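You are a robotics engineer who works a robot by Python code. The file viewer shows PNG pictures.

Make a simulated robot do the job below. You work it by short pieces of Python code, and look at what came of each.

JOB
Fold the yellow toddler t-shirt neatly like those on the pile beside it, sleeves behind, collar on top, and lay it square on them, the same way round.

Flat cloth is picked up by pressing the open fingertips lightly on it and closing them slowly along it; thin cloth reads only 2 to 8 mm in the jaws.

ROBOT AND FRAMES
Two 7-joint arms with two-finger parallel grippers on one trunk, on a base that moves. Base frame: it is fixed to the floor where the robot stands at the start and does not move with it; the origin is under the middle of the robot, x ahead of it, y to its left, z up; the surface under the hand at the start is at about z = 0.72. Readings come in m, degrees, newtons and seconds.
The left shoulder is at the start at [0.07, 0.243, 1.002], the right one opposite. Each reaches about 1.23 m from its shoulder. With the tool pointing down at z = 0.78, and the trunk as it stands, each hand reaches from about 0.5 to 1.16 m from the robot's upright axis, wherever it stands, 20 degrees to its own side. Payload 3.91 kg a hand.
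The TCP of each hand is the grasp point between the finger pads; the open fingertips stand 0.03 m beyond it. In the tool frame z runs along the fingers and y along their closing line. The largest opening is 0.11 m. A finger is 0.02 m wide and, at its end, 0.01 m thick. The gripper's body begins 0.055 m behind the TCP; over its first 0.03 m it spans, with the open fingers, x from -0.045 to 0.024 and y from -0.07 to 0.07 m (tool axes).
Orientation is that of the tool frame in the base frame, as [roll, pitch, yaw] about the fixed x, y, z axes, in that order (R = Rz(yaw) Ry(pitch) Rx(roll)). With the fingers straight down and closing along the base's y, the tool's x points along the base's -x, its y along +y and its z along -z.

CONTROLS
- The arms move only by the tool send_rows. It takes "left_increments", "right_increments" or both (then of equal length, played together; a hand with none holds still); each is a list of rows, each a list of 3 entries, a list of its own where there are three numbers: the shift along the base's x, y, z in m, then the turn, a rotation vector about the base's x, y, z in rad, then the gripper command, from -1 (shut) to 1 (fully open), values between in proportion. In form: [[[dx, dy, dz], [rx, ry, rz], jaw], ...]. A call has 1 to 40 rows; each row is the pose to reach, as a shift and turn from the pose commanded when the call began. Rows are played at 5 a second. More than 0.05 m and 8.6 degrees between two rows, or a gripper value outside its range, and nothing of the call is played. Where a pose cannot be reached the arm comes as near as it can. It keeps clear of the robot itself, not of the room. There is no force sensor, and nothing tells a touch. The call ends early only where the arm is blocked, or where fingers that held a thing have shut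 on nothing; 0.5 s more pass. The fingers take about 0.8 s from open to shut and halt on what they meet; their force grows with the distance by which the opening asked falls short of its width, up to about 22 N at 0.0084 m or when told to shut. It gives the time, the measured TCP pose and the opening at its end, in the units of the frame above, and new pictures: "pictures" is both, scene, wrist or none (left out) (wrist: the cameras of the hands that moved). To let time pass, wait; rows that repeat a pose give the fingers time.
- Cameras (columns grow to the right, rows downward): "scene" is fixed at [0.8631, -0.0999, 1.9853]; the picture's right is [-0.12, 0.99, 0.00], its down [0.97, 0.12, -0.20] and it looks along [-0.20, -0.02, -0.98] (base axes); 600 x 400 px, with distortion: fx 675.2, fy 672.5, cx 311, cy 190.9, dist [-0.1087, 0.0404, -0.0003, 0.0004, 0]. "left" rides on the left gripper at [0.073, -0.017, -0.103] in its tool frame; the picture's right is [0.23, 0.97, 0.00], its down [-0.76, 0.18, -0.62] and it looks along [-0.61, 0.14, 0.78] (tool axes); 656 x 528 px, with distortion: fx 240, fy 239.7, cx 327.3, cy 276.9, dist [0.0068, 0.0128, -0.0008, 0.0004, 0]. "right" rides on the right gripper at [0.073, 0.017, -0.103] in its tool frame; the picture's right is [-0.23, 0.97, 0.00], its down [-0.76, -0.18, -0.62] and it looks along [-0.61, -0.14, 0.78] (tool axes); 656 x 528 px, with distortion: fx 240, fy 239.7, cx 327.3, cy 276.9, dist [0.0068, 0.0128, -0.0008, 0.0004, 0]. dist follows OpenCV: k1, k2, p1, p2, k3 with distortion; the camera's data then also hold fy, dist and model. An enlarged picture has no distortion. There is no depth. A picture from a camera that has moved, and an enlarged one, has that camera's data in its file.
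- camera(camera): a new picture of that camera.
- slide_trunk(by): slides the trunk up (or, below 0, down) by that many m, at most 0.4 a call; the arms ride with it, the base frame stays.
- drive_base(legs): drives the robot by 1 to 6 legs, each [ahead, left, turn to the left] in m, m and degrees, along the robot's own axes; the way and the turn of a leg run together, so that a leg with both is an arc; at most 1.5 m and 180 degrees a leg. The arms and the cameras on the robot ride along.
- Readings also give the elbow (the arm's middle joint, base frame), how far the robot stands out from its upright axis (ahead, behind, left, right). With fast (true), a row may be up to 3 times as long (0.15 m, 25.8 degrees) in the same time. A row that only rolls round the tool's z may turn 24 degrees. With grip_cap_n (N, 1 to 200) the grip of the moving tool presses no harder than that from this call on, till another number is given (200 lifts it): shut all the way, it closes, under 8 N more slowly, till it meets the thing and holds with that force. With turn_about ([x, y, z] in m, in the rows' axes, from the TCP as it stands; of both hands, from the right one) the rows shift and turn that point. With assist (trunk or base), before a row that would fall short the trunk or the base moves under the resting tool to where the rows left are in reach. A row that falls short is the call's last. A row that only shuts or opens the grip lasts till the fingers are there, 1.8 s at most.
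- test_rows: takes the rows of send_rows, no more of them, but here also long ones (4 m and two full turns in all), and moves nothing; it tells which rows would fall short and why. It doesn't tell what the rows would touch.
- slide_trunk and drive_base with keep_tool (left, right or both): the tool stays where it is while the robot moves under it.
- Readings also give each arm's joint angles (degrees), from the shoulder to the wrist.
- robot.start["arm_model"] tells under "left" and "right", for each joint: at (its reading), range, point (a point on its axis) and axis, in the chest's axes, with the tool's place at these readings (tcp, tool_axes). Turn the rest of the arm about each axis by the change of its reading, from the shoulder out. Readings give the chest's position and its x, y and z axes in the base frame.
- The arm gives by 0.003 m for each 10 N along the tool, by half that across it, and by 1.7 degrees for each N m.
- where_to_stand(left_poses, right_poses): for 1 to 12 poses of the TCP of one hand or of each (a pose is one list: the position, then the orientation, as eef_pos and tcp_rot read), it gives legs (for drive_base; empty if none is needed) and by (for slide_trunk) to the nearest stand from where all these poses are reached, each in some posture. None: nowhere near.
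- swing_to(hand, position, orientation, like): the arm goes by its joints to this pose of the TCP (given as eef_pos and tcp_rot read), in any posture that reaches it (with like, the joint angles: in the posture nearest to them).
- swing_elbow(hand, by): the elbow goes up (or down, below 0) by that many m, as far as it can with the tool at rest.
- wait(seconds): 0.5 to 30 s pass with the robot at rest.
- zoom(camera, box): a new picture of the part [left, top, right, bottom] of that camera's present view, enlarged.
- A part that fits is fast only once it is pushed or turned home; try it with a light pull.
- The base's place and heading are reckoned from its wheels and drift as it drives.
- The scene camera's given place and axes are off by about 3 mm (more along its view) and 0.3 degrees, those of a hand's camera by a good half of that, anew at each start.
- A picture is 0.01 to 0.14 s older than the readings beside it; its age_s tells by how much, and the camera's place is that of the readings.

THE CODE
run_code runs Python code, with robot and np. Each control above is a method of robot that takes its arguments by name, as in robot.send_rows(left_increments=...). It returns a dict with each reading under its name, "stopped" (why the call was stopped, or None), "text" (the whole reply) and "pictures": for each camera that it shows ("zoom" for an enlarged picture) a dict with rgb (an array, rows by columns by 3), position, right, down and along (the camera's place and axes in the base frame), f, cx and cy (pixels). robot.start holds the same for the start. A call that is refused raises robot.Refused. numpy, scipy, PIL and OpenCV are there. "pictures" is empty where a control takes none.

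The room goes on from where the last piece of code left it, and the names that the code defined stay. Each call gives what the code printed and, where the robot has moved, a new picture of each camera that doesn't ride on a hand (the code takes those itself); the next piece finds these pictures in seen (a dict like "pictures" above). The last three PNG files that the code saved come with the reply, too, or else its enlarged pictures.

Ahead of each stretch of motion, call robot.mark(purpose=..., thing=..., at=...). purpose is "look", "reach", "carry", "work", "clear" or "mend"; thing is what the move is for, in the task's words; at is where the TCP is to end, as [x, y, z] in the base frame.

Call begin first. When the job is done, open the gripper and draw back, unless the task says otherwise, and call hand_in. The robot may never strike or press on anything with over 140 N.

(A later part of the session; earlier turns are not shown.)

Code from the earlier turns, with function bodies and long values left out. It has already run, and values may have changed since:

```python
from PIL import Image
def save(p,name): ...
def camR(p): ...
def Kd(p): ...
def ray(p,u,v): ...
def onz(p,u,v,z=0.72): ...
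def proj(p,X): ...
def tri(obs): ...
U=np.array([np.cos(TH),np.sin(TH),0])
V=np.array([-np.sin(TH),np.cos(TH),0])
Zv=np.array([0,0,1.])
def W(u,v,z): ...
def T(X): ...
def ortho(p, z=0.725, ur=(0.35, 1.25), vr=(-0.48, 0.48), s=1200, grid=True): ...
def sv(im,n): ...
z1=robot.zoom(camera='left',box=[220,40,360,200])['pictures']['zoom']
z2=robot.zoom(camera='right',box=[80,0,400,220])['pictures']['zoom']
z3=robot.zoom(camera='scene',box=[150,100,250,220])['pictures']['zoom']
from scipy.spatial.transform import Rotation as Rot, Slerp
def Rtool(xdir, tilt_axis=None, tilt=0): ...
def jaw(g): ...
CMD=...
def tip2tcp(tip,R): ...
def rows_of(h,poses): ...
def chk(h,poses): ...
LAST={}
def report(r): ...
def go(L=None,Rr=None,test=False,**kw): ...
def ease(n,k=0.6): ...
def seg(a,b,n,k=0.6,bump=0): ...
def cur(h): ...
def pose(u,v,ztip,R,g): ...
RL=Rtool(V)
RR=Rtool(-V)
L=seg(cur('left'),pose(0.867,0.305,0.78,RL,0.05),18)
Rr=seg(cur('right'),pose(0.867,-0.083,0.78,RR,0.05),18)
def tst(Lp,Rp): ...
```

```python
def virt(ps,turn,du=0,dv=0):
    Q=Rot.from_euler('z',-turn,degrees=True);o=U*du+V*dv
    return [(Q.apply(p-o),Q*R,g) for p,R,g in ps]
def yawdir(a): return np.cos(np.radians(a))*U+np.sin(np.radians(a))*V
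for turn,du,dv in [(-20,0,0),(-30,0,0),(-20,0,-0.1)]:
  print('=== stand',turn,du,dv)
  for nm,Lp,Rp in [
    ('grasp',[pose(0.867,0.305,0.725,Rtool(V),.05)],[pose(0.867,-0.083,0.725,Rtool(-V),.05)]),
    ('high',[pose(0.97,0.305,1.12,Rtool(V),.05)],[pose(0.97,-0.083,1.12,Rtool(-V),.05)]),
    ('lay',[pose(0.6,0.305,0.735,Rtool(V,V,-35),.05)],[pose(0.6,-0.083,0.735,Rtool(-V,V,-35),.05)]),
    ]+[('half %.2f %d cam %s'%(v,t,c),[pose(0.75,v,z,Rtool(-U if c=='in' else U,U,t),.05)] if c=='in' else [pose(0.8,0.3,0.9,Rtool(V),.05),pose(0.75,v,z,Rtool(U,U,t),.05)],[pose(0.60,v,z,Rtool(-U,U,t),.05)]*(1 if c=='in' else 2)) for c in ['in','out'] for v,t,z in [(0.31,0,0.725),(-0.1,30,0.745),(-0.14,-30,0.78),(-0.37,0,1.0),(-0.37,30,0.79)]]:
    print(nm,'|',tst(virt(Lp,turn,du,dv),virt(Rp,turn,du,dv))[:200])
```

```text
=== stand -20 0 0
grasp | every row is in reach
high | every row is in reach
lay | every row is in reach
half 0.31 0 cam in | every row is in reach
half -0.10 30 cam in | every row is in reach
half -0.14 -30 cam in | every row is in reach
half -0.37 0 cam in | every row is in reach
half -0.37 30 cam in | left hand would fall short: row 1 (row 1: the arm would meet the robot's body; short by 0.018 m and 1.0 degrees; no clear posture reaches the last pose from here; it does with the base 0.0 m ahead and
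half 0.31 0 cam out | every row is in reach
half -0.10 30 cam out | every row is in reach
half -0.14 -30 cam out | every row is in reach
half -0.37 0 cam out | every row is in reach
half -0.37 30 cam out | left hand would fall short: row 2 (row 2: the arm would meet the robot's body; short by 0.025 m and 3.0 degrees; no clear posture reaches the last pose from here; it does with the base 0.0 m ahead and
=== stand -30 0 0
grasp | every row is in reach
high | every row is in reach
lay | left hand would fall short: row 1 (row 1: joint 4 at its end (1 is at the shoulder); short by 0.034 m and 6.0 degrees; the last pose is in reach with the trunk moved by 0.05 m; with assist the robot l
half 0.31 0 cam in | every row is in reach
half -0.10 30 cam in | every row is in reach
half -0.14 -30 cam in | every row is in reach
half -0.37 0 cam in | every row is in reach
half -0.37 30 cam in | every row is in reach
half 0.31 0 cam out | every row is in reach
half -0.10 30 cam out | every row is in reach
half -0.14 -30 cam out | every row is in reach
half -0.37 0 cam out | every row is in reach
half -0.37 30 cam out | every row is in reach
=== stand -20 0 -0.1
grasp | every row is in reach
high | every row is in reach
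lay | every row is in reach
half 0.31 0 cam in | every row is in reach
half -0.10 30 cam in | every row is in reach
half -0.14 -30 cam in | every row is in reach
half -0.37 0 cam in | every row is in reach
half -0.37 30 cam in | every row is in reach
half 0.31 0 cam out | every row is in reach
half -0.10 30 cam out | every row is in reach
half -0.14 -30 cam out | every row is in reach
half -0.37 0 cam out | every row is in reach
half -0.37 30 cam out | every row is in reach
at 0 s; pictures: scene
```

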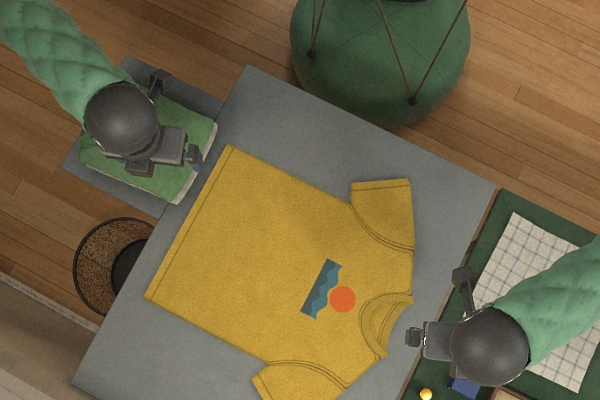

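```python
robot.mark(purpose='reach',thing='yellow t-shirt',at=W(0.867,-0.083,0.755).tolist())
r=robot.drive_base(legs=[[0,0,-22]],keep_tool='both')
print(r['text'])
for h in ['left','right']:
    CMD[h]=dict(p=np.array(r[h+'_eef_pos'],float),R=Rot.from_euler('xyz',r[h+'_tcp_rot'],degrees=True),g=0.11)
P1={c:robot.camera(camera=c)['pictures'][c] for c in ['scene','left','right']}
sv(ortho(P1['left'],0.722),'ol.png');sv(ortho(P1['right'],0.722),'or.png')
```

```text
clock: 4.0
left_eef_pos: [0.8663, 0.1035, 1.0124]
left_tcp_rot: [-179.9, -0.1, 179.8]
left_finger_gap: 0.11
left_joint angles: [108.6, 60.8, -92.1, 98.6, 100.9, -102.2, 60.7]
left_elbow: [0.588, 0.513, 1.095]
right_eef_pos: [0.6459, -0.3604, 0.9984]
right_tcp_rot: [-180.0, -0.1, 179.7]
right_finger_gap: 0.11
right_joint angles: [111.9, 36.8, -96.9, 104.3, 108.1, -91.7, 44.9]
right_elbow: [0.255, -0.683, 1.167]
trunk travel left (down, up): [-0.447, 0.493]
robot x, y, heading: [0.003, 0.0016, -22.2]
stands out: [0.82, 0.27, 0.78, 0.62]
chest position: [0.0096, -0.0018, 1.0013]
chest axes: [[0.9261, -0.3772, -0.0095], [0.3772, 0.9261, -0.0019], [0.0095, -0.0019, 1.0]]
at 4 s; pictures: scene, ol.png, or.png
```

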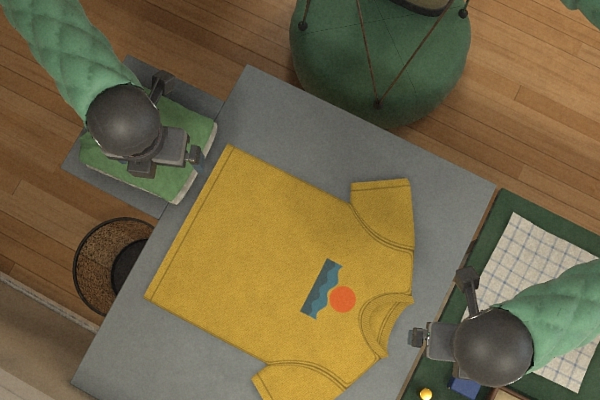

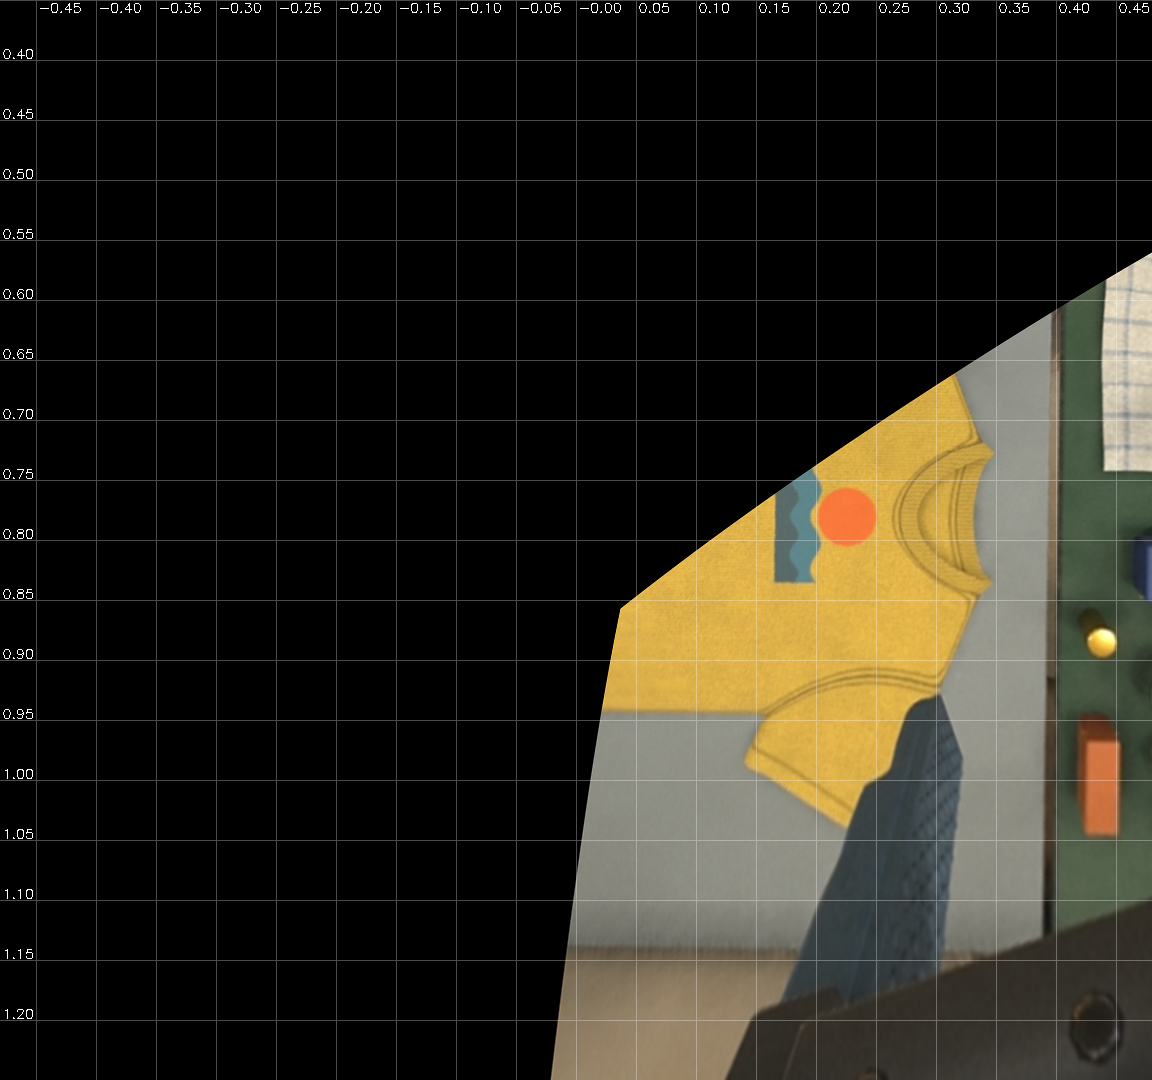

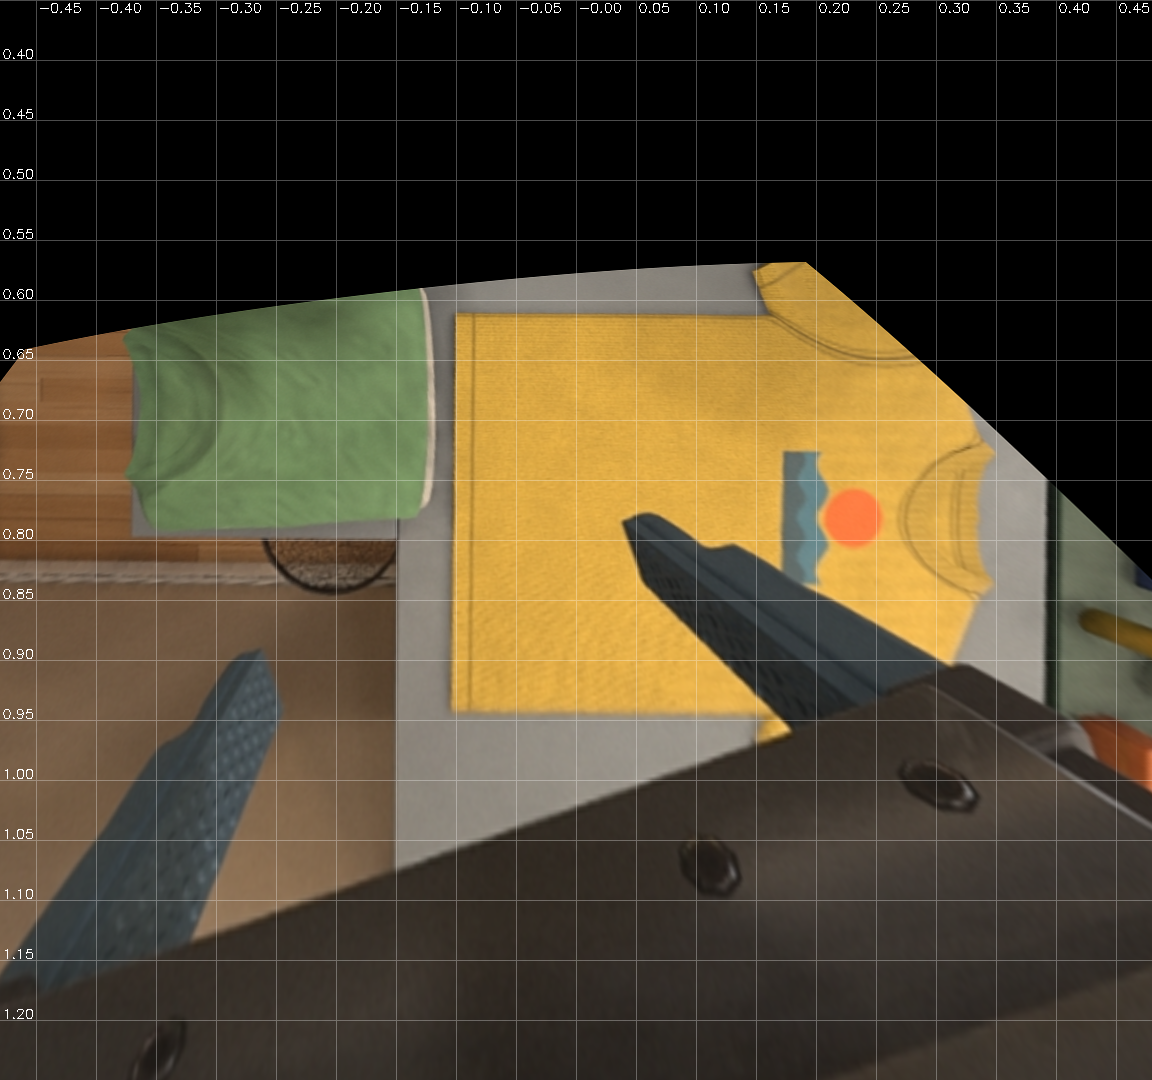

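```python
robot.mark(purpose='reach',thing='yellow t-shirt',at=W(0.871,-0.083,0.752).tolist())
L=seg(cur('left'),pose(0.871,0.303,0.765,RL,0.05),17,k=0.5)
Rr=seg(cur('right'),pose(0.871,-0.083,0.765,RR,0.05),17,k=0.5)
r=go(L,Rr)
def snap(): return {c:robot.camera(camera=c)['pictures'][c] for c in ['scene','left','right']}
def big(p,n,k=2): 
    im=Image.fromarray(p['rgb']);im.resize((int(im.size[0]*k),int(im.size[1]*k)),Image.LANCZOS).save(n)
P2=snap();big(P2['left'],'l.png');big(P2['right'],'r.png');sv(ortho(P2['scene'],0.722),'os.png')
```

```text
L 17 (np.float64(0.019), np.float64(8.28))
R 17 (np.float64(0.0189), np.float64(5.33))
t 9.1 stopped None
left tip uvz [0.8699 0.3025 0.7673] err [-1.1 -0.6  2.3] rot err 0.14 gap 0.0491 J [92.6, 50.2, -94.2, 91.2, 91.1, -87.5, -46.7] elbow [0.47 0.62 1.02]
right tip uvz [ 0.8695 -0.0839  0.7663] err [-1.4 -0.9  1.3] rot err 0.36 gap 0.0491 J [95.4, 26.7, -98.7, 85.4, 95.1, -83.9, -34.1] elbow [ 0.55 -0.47  1.04]
at 9 s; pictures: scene, l.png, r.png, os.png
```

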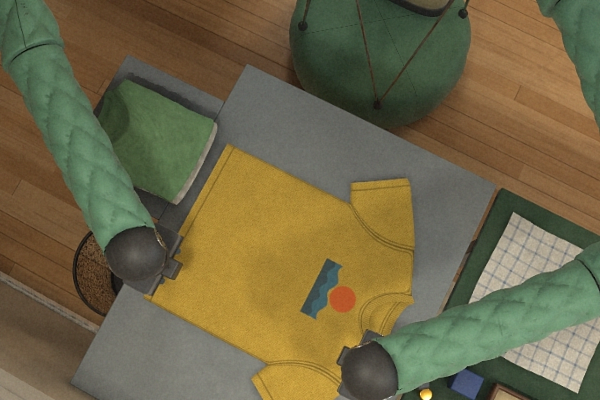

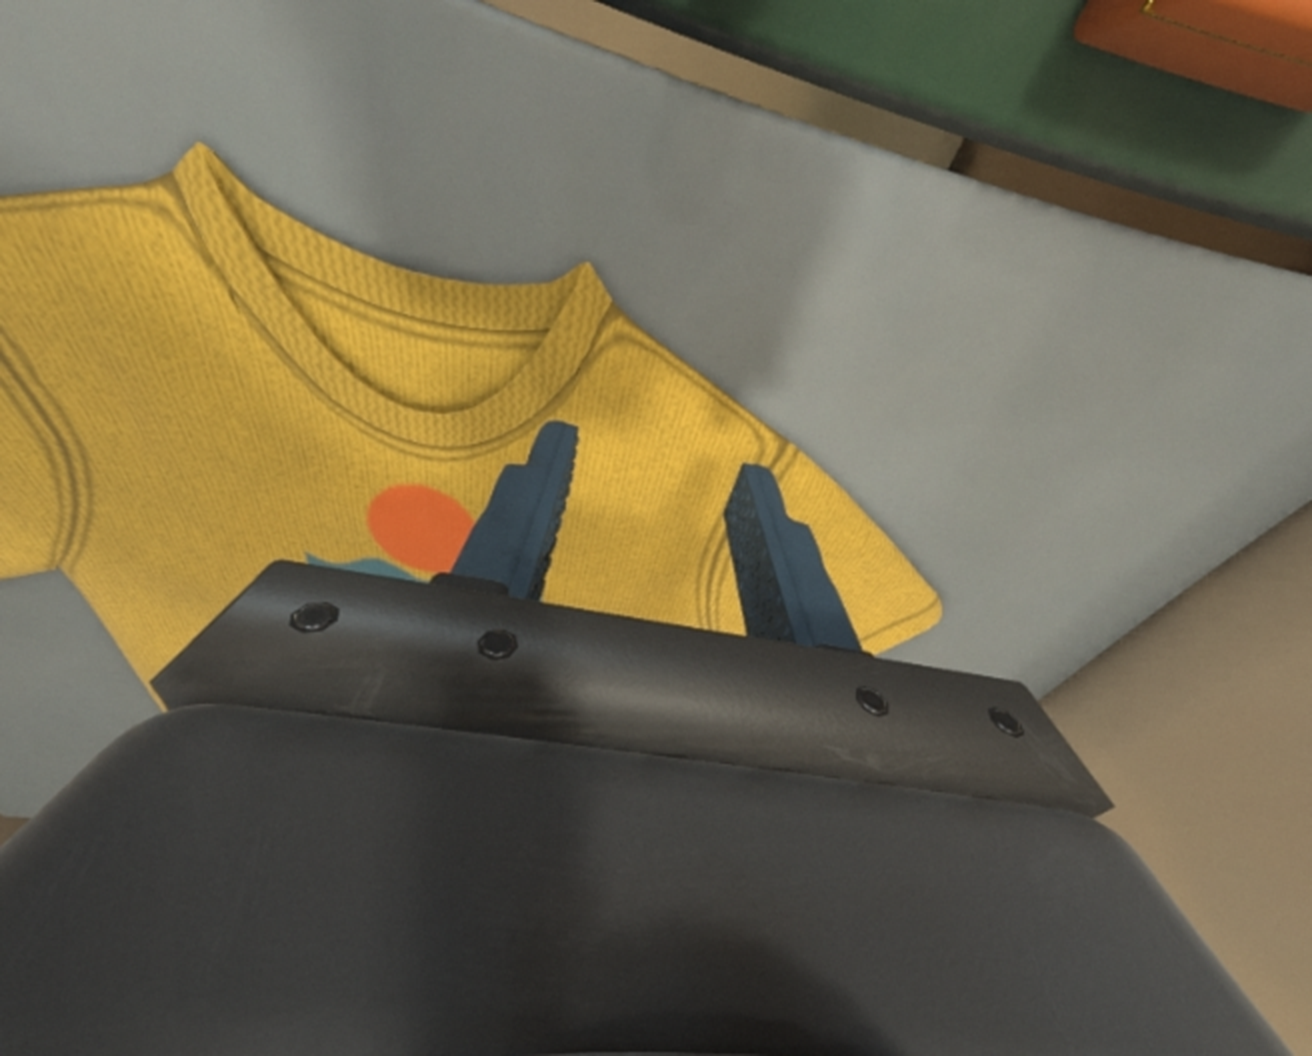

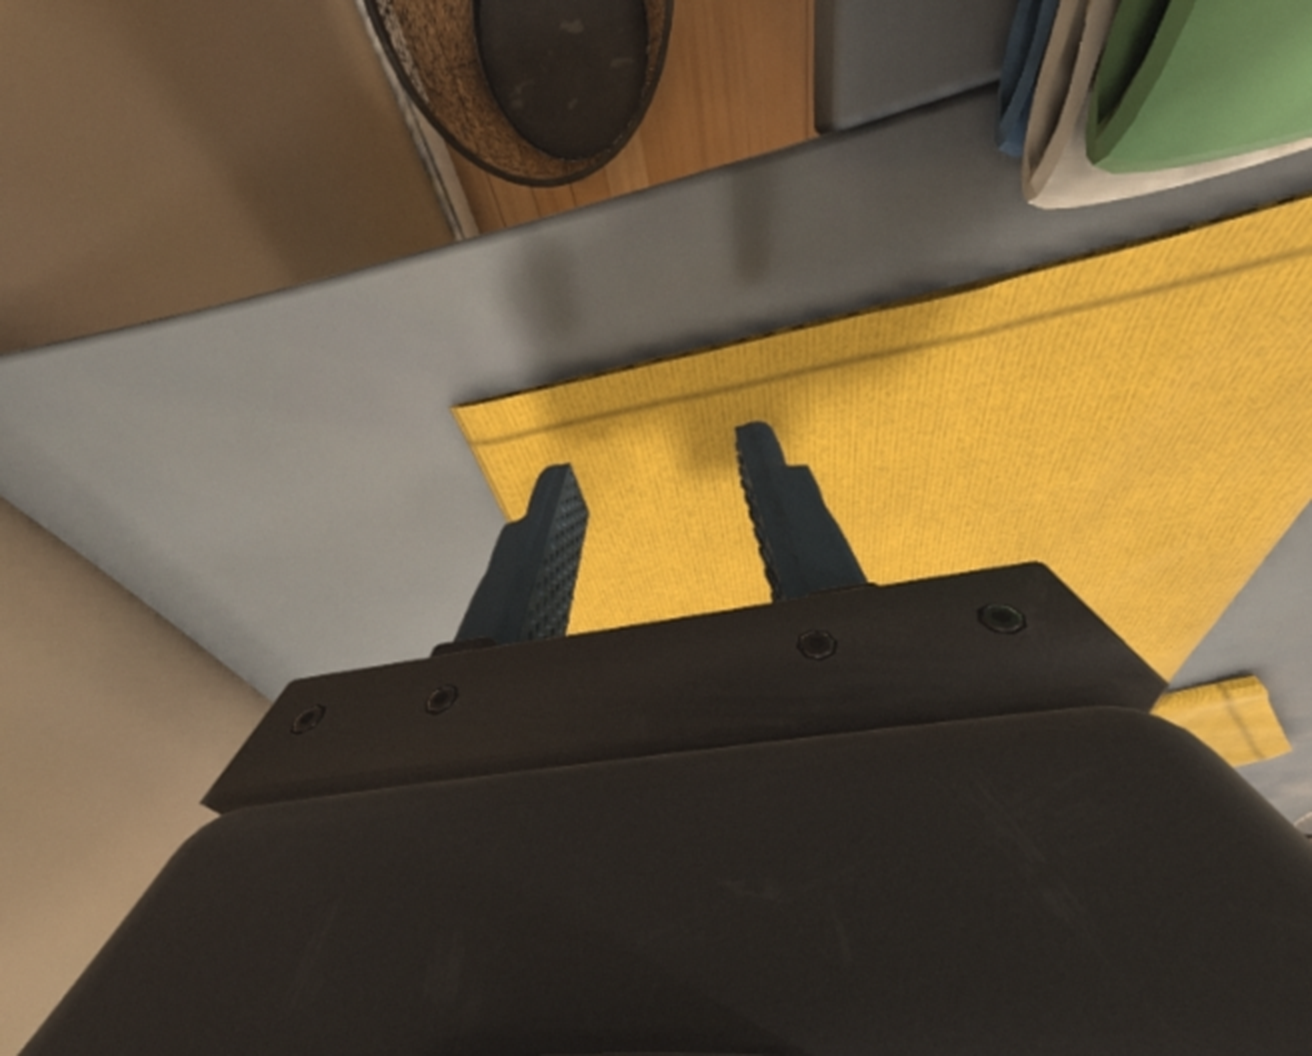

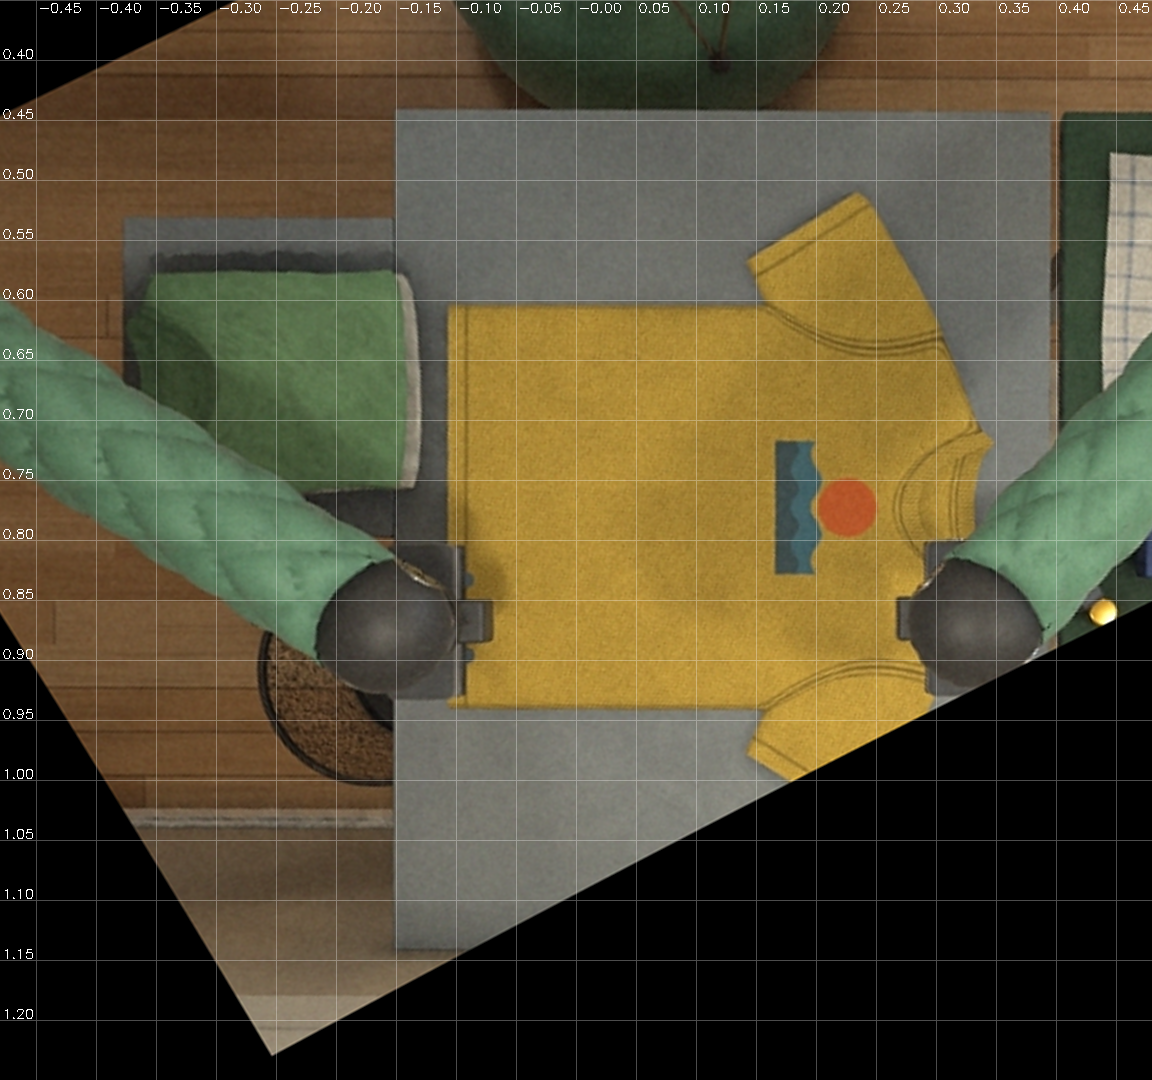

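```python
def o2(p,z,ur,vr,s=3000): return ortho(p,z,ur,vr,s,grid=True)
a=np.hstack([o2(P1['left'],0.722,(0.68,0.98),(0.18,0.42)),o2(P2['left'],0.722,(0.68,0.98),(0.18,0.42))]);sv(a,'a.png')
b=np.hstack([o2(P1['right'],0.722,(0.68,0.98),(-0.22,0.02)),o2(P2['right'],0.722,(0.68,0.98),(-0.22,0.02))]);sv(b,'b.png')
z=robot.zoom(camera='right',box=[200,130,400,230])['pictures']['zoom'];big(z,'z.png')
```

```text
at 9 s; pictures: a.png, b.png, z.png
```

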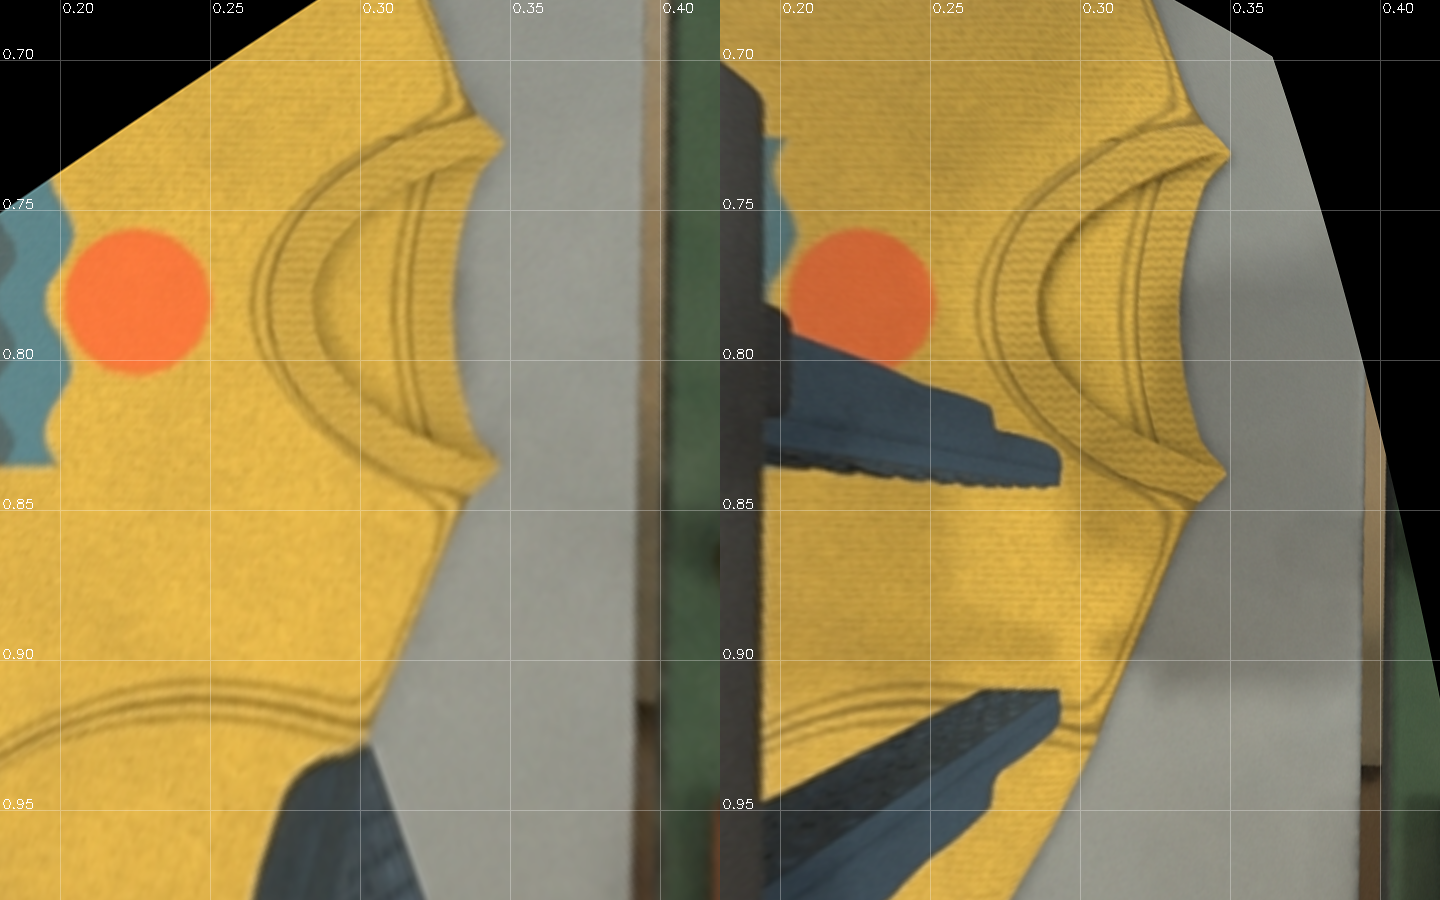

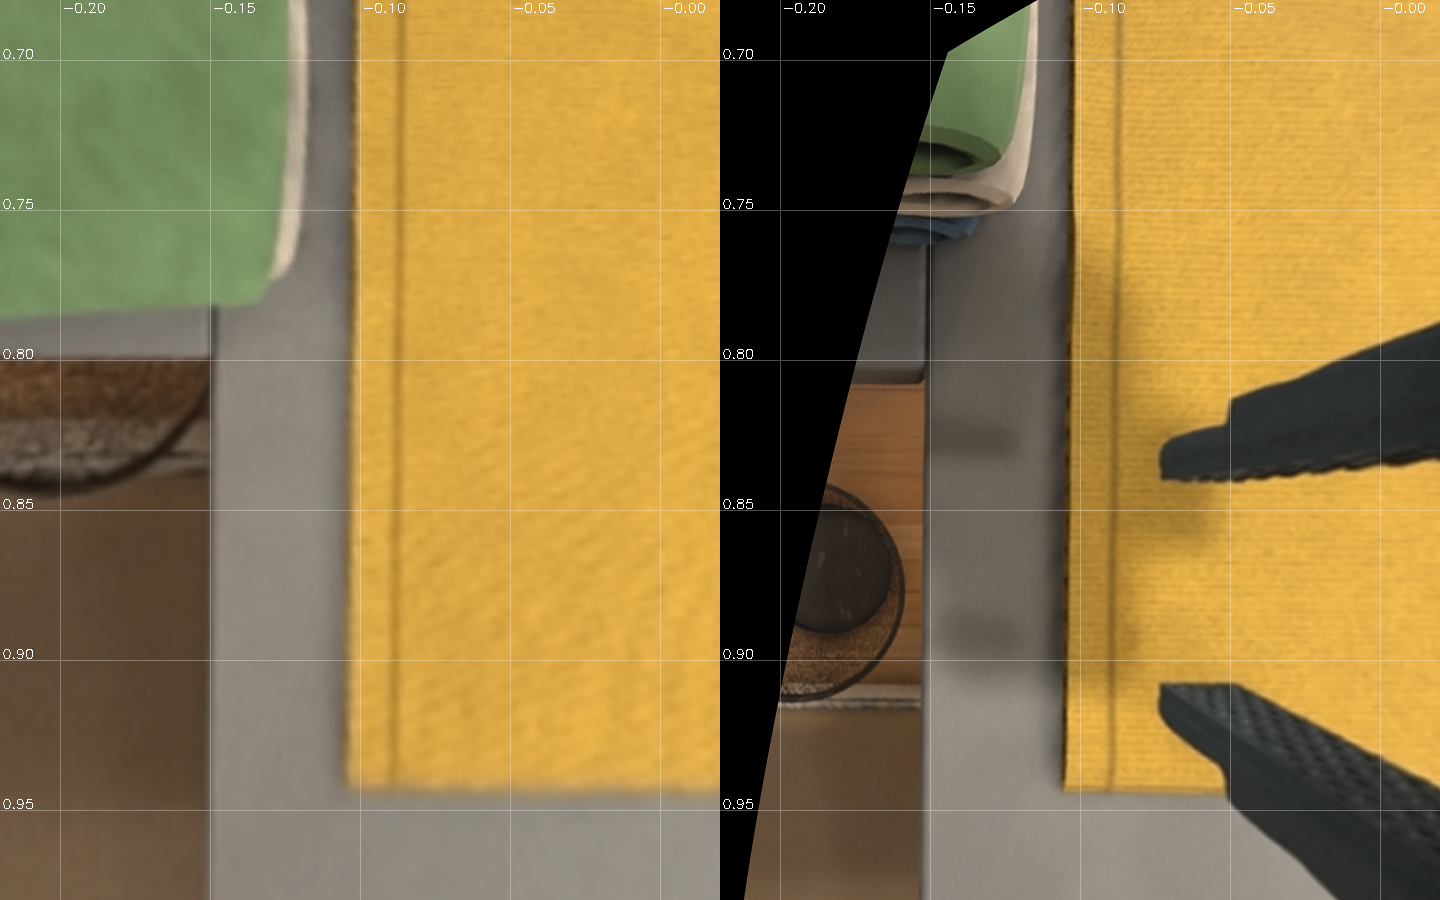

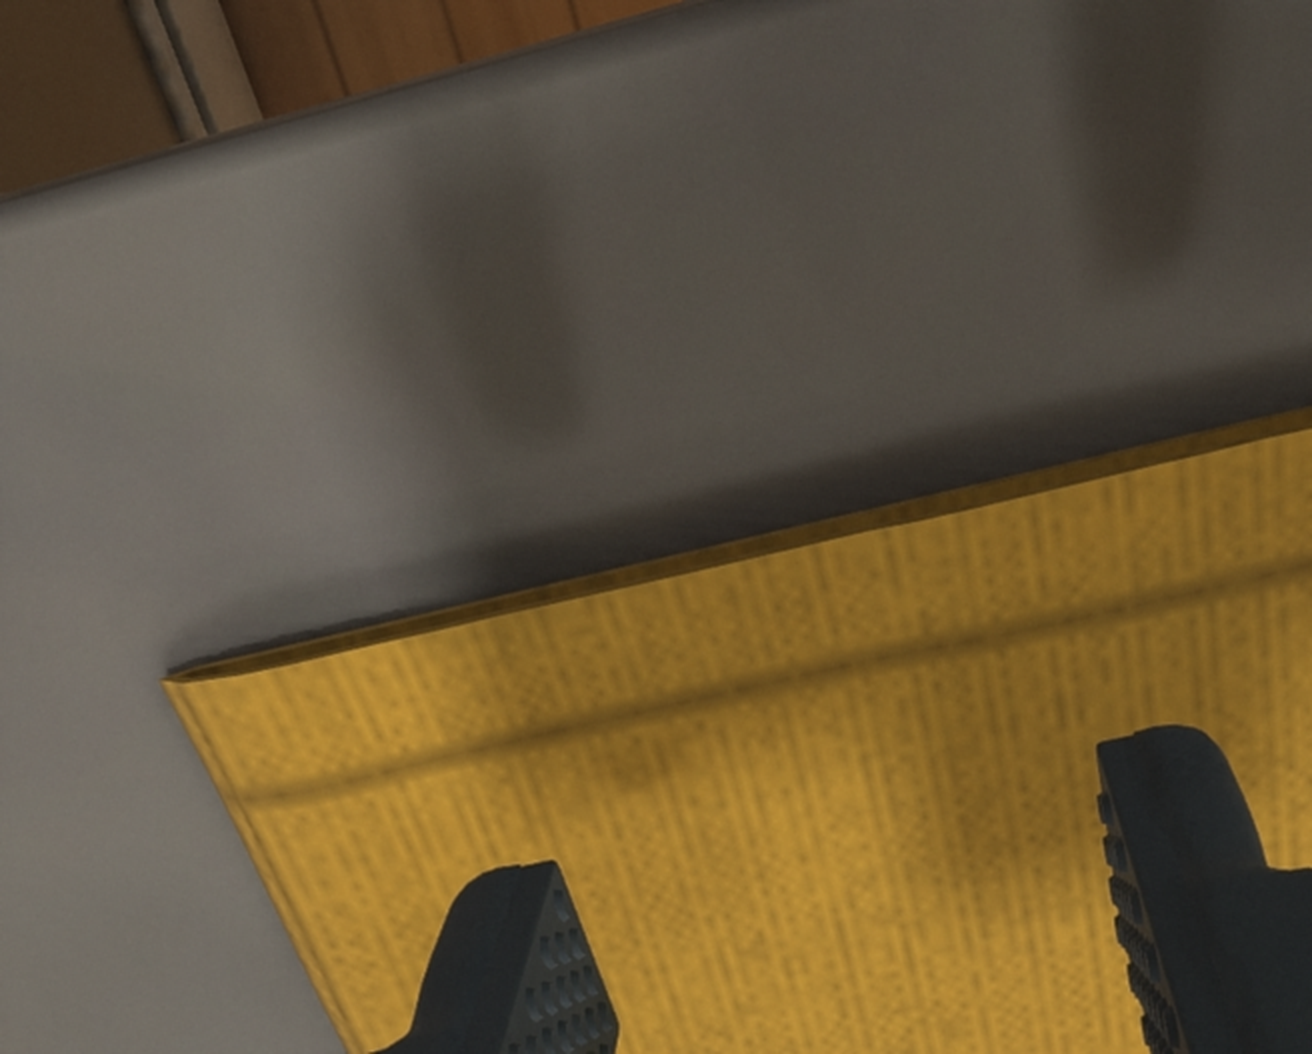

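```python
L=seg(cur('left'),pose(0.873,0.303,0.7175,RL,0.05),6,k=0.9)
Rr=seg(cur('right'),pose(0.871,-0.084,0.7175,RR,0.05),6,k=0.9)
r=go(L,Rr)
def wr(n='w.png',box=(230,130,430,300),bl=None,br=None):
    a=robot.zoom(camera='left',box=list(bl or box))['pictures']['zoom']['rgb'];b=robot.zoom(camera='right',box=list(br or box))['pictures']['zoom']['rgb']
    sv(np.hstack([a,b]),n)
wr()
```

```text
L 6 (np.float64(0.0115), np.float64(0.0))
R 6 (np.float64(0.0115), np.float64(0.0))
t 10.7 stopped None
left tip uvz [0.8716 0.3018 0.7217] err [-1.4 -1.2  4.2] rot err 0.1 gap 0.0491 J [90.2, 49.7, -95.6, 90.4, 89.6, -84.4, -46.9] elbow [0.47 0.61 1.  ]
right tip uvz [ 0.8698 -0.0849  0.7223] err [-1.1 -0.9  4.8] rot err 0.22 gap 0.0491 J [93.4, 26.4, -100.3, 84.9, 93.5, -81.1, -34.2] elbow [ 0.55 -0.47  1.02]
at 11 s; pictures: scene, w.png
```

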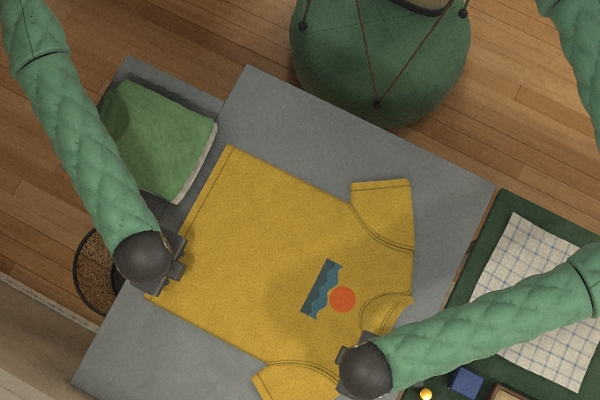

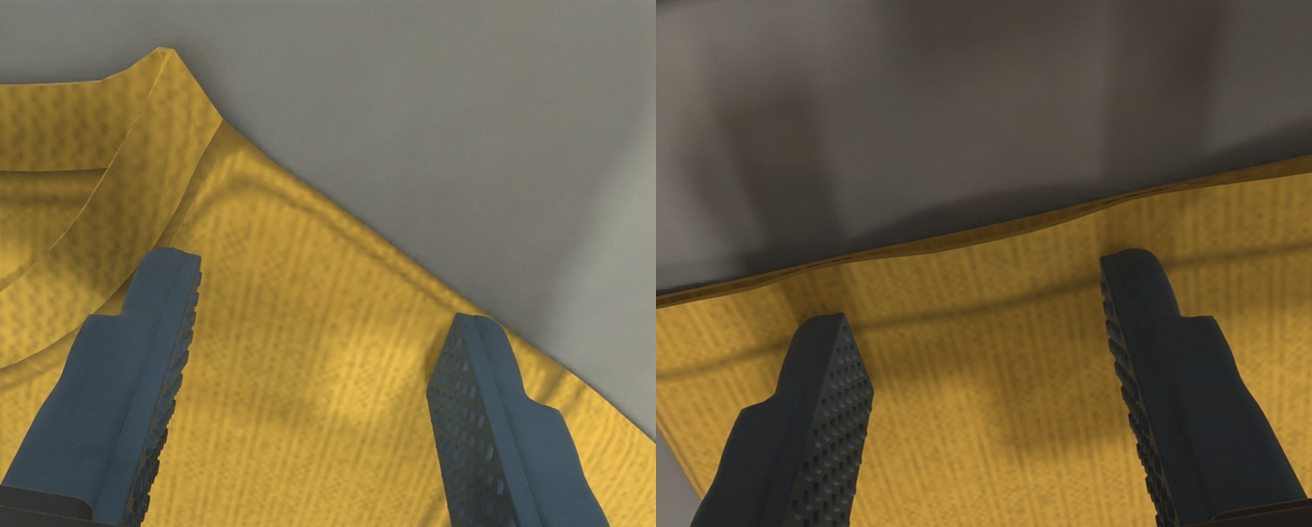

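```python
def closing(h,n=8,dz=0.0):
    p,R,g=cur(h);return [(p+Zv*dz*min(1,(i+1)/3),R,g*(1-(i+1)/n)) for i in range(n)]+[(p+Zv*dz,R,0)]
r=go(closing('left',8,0.0),closing('right',8,0.001))
wr()
```

```text
L 9 (0, 0)
R 9 (np.float64(0.0003), 0)
t 19.1 stopped None
left tip uvz [0.8723 0.3016 0.7217] err [-0.7 -1.3  4.2] rot err 0.3 gap 0.0039 J [90.1, 49.7, -95.4, 90.3, 89.6, -84.2, -47.2] elbow [0.47 0.61 1.  ]
right tip uvz [ 0.8699 -0.0845  0.7225] err [-1.1 -0.5  4. ] rot err 0.2 gap 0.0078 J [93.4, 26.4, -100.3, 85.0, 93.4, -81.1, -34.1] elbow [ 0.55 -0.47  1.02]
at 19 s; pictures: scene, w.png
```

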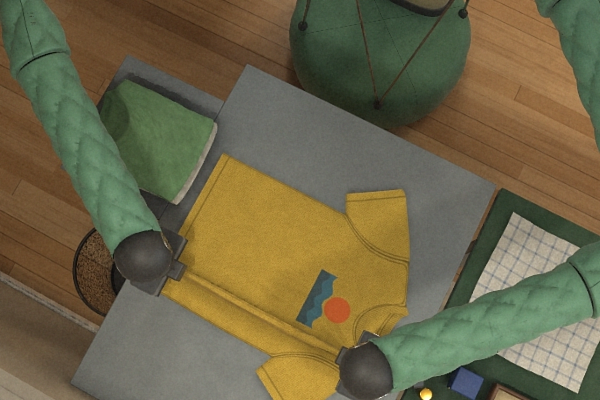

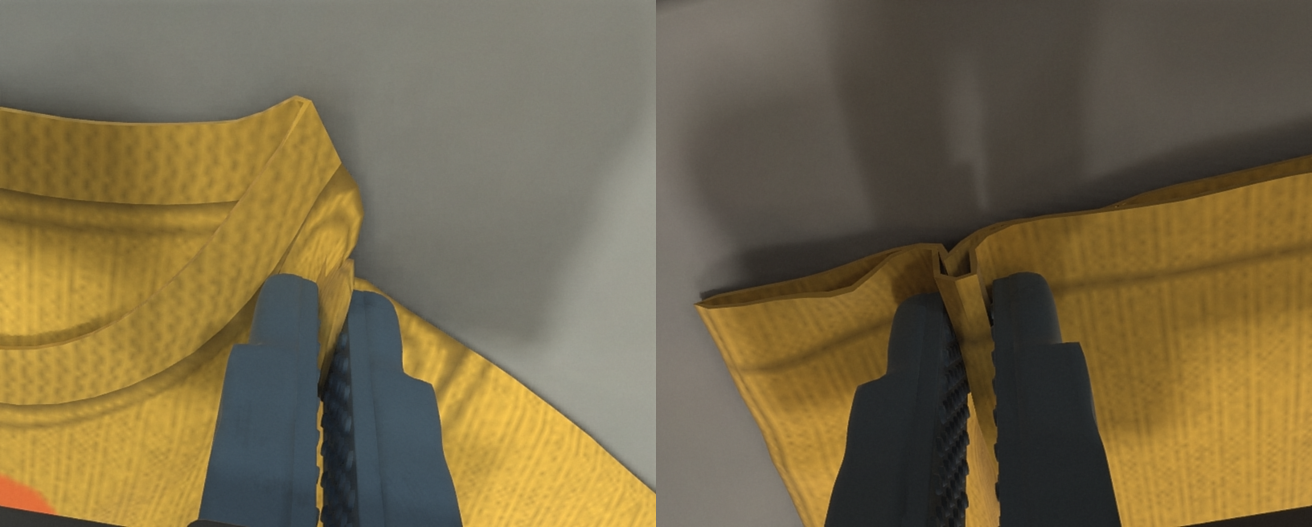

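```python
robot.mark(purpose='work',thing='yellow t-shirt',at=W(0.99,-0.085,1.125).tolist())
n=18;ts=ease(n,0.8)
def liftp(t): return 0.872+(0.99-0.872)*t**2.2, 0.722+(1.095-0.722)*t
L=[pose(liftp(t)[0],0.3035,liftp(t)[1],RL,0) for t in ts]
Rr=[pose(liftp(t)[0],-0.085,liftp(t)[1],RR,0) for t in ts]
r=go(L,Rr)
P3=snap();big(P3['left'],'l.png',1.5);big(P3['right'],'r.png',1.5);big(P3['scene'],'s.png',2)
```

```text
L 18 (np.float64(0.0317), 0)
R 18 (np.float64(0.0317), np.float64(0.0))
t 23.8 stopped None
left tip uvz [0.9891 0.302  1.0967] err [-1.  -1.4  1.7] rot err 0.24 gap 0.0039 J [109.9, 32.8, -89.3, 56.2, 97.5, -108.1, -63.2] elbow [0.54 0.48 1.16]
right tip uvz [ 0.9895 -0.0853  1.0966] err [-0.4 -0.2  1.6] rot err 0.3 gap 0.0035 J [110.7, 11.0, -92.2, 47.0, 103.6, -104.6, -54.9] elbow [ 0.56 -0.33  1.19]
at 25 s; pictures: scene, l.png, r.png, s.png
```

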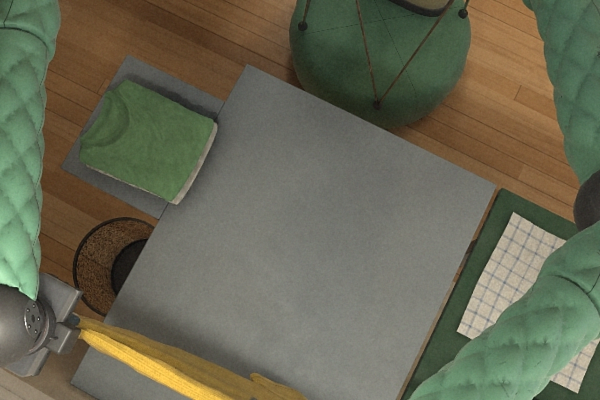

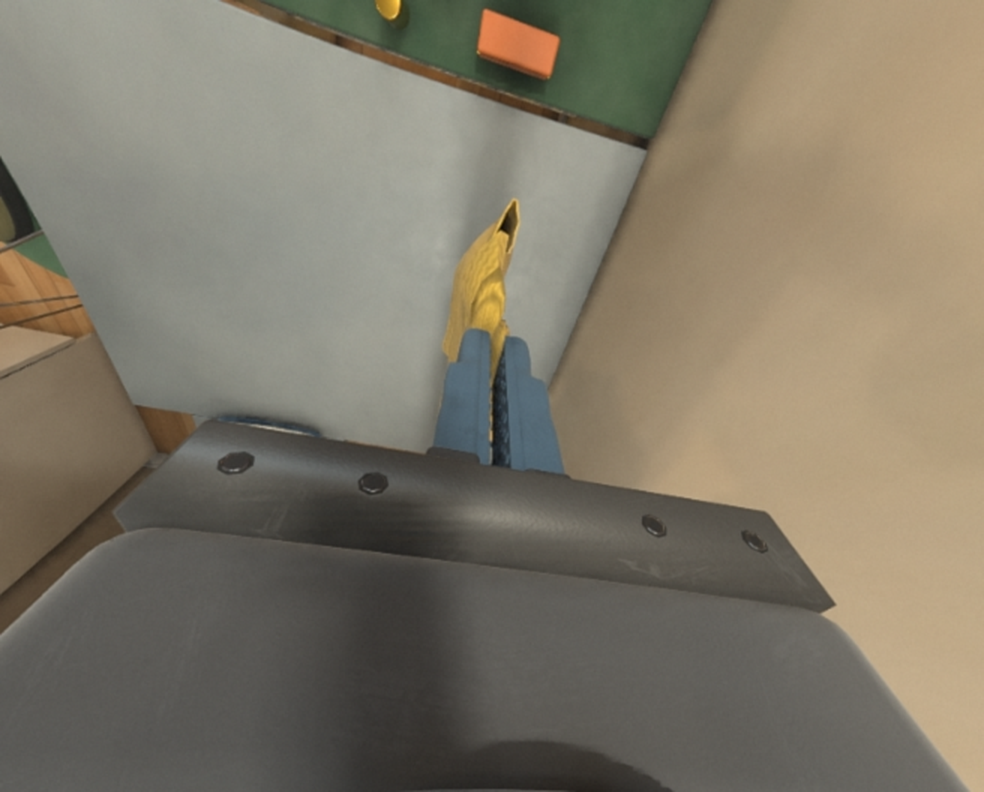

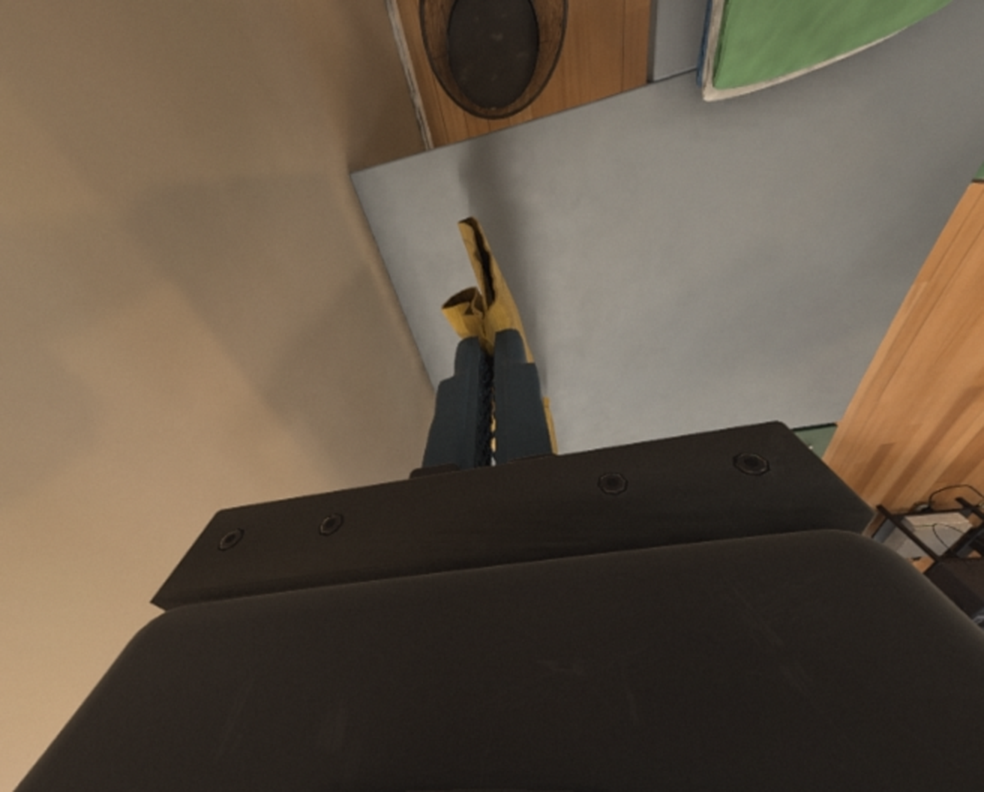

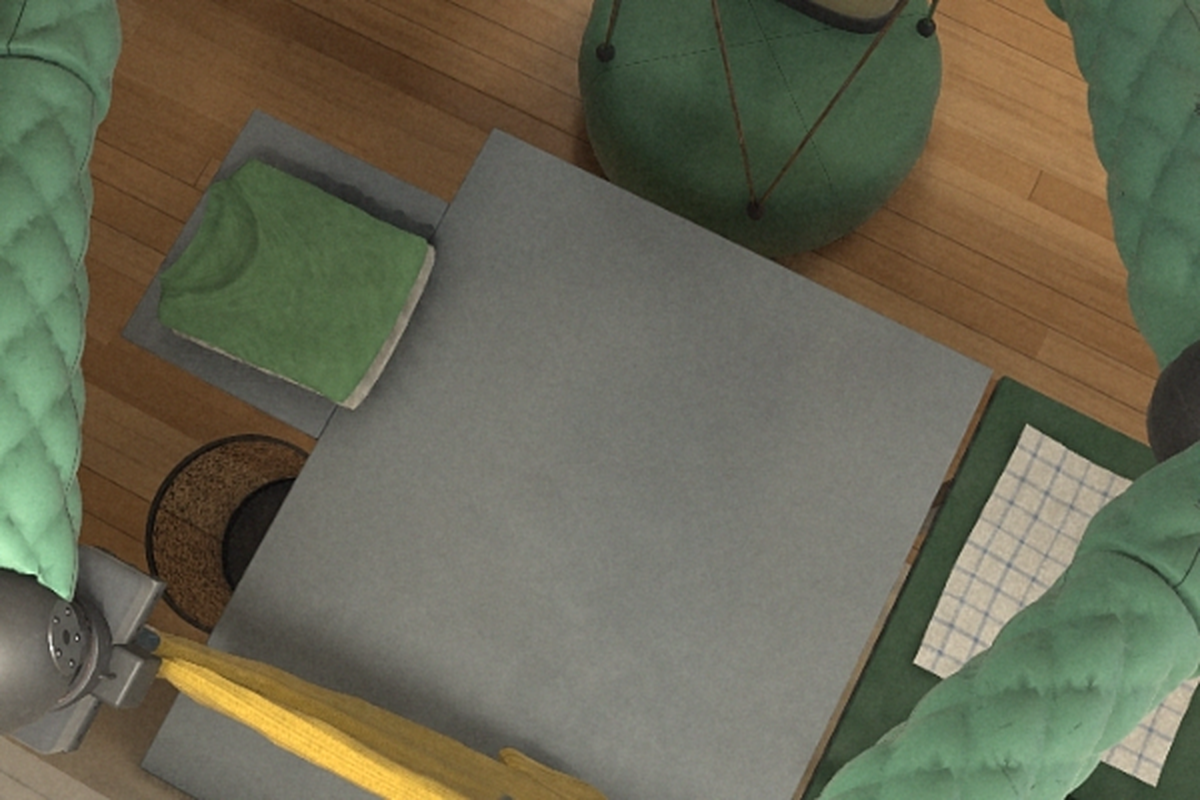

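```python
from scipy.interpolate import CubicSpline, PchipInterpolator
def path(keys,n,k=0.7):
    # keys: rows of (u,v,z,extra...) ; resampled by arc length with ease
    K=np.array(keys,float);d=np.r_[0,np.cumsum(np.linalg.norm(np.diff(K[:,:3],axis=0),axis=1))];d/=d[-1]
    return PchipInterpolator(d,K)(np.clip(ease(n,k),0,1))
K=path([(0.99,0,1.095,0),(0.982,0.002,1.06,0),(0.93,0.005,1.012,-3),(0.80,0.012,0.90,-15),(0.66,0.02,0.778,-31),(0.607,0.02,0.735,-35)],24)
L=[pose(u,0.3035+dv,z,Rtool(V,V,t),0) for u,dv,z,t in K]
Rr=[pose(u,-0.085+dv,z,Rtool(-V,V,t),0) for u,dv,z,t in K]
t=go(L,Rr,test=True)
if 'every row' in t['text']:
    robot.mark(purpose='work',thing='yellow t-shirt',at=Rr[-1][0].tolist())
    r=go(L,Rr)
    P4=snap();sv(ortho(P4['scene'],0.724),'os.png');big(P4['left'],'l.png',1.5);big(P4['right'],'r.png',1.5)
```

```text
L 24 (np.float64(0.0322), np.float64(2.74))
R 24 (np.float64(0.0322), np.float64(2.74))
every row is in reach
L 24 (np.float64(0.0322), np.float64(2.74))
R 24 (np.float64(0.0322), np.float64(2.74))
t 30.4 stopped None
left tip uvz [0.6061 0.3225 0.7363] err [-0.8 -1.   1.3] rot err 0.14 gap 0.0039 J [87.1, 79.1, -99.2, 142.2, 46.0, -70.8, -15.9] elbow [0.24 0.76 0.99]
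right tip uvz [ 0.6058 -0.0663  0.7356] err [-1.2 -1.2  0.6] rot err 0.28 gap 0.0035 J [96.8, 35.8, -108.2, 136.4, 48.4, -83.4, 14.5] elbow [ 0.5  -0.55  1.04]
at 32 s; pictures: scene, os.png, l.png, r.png
```

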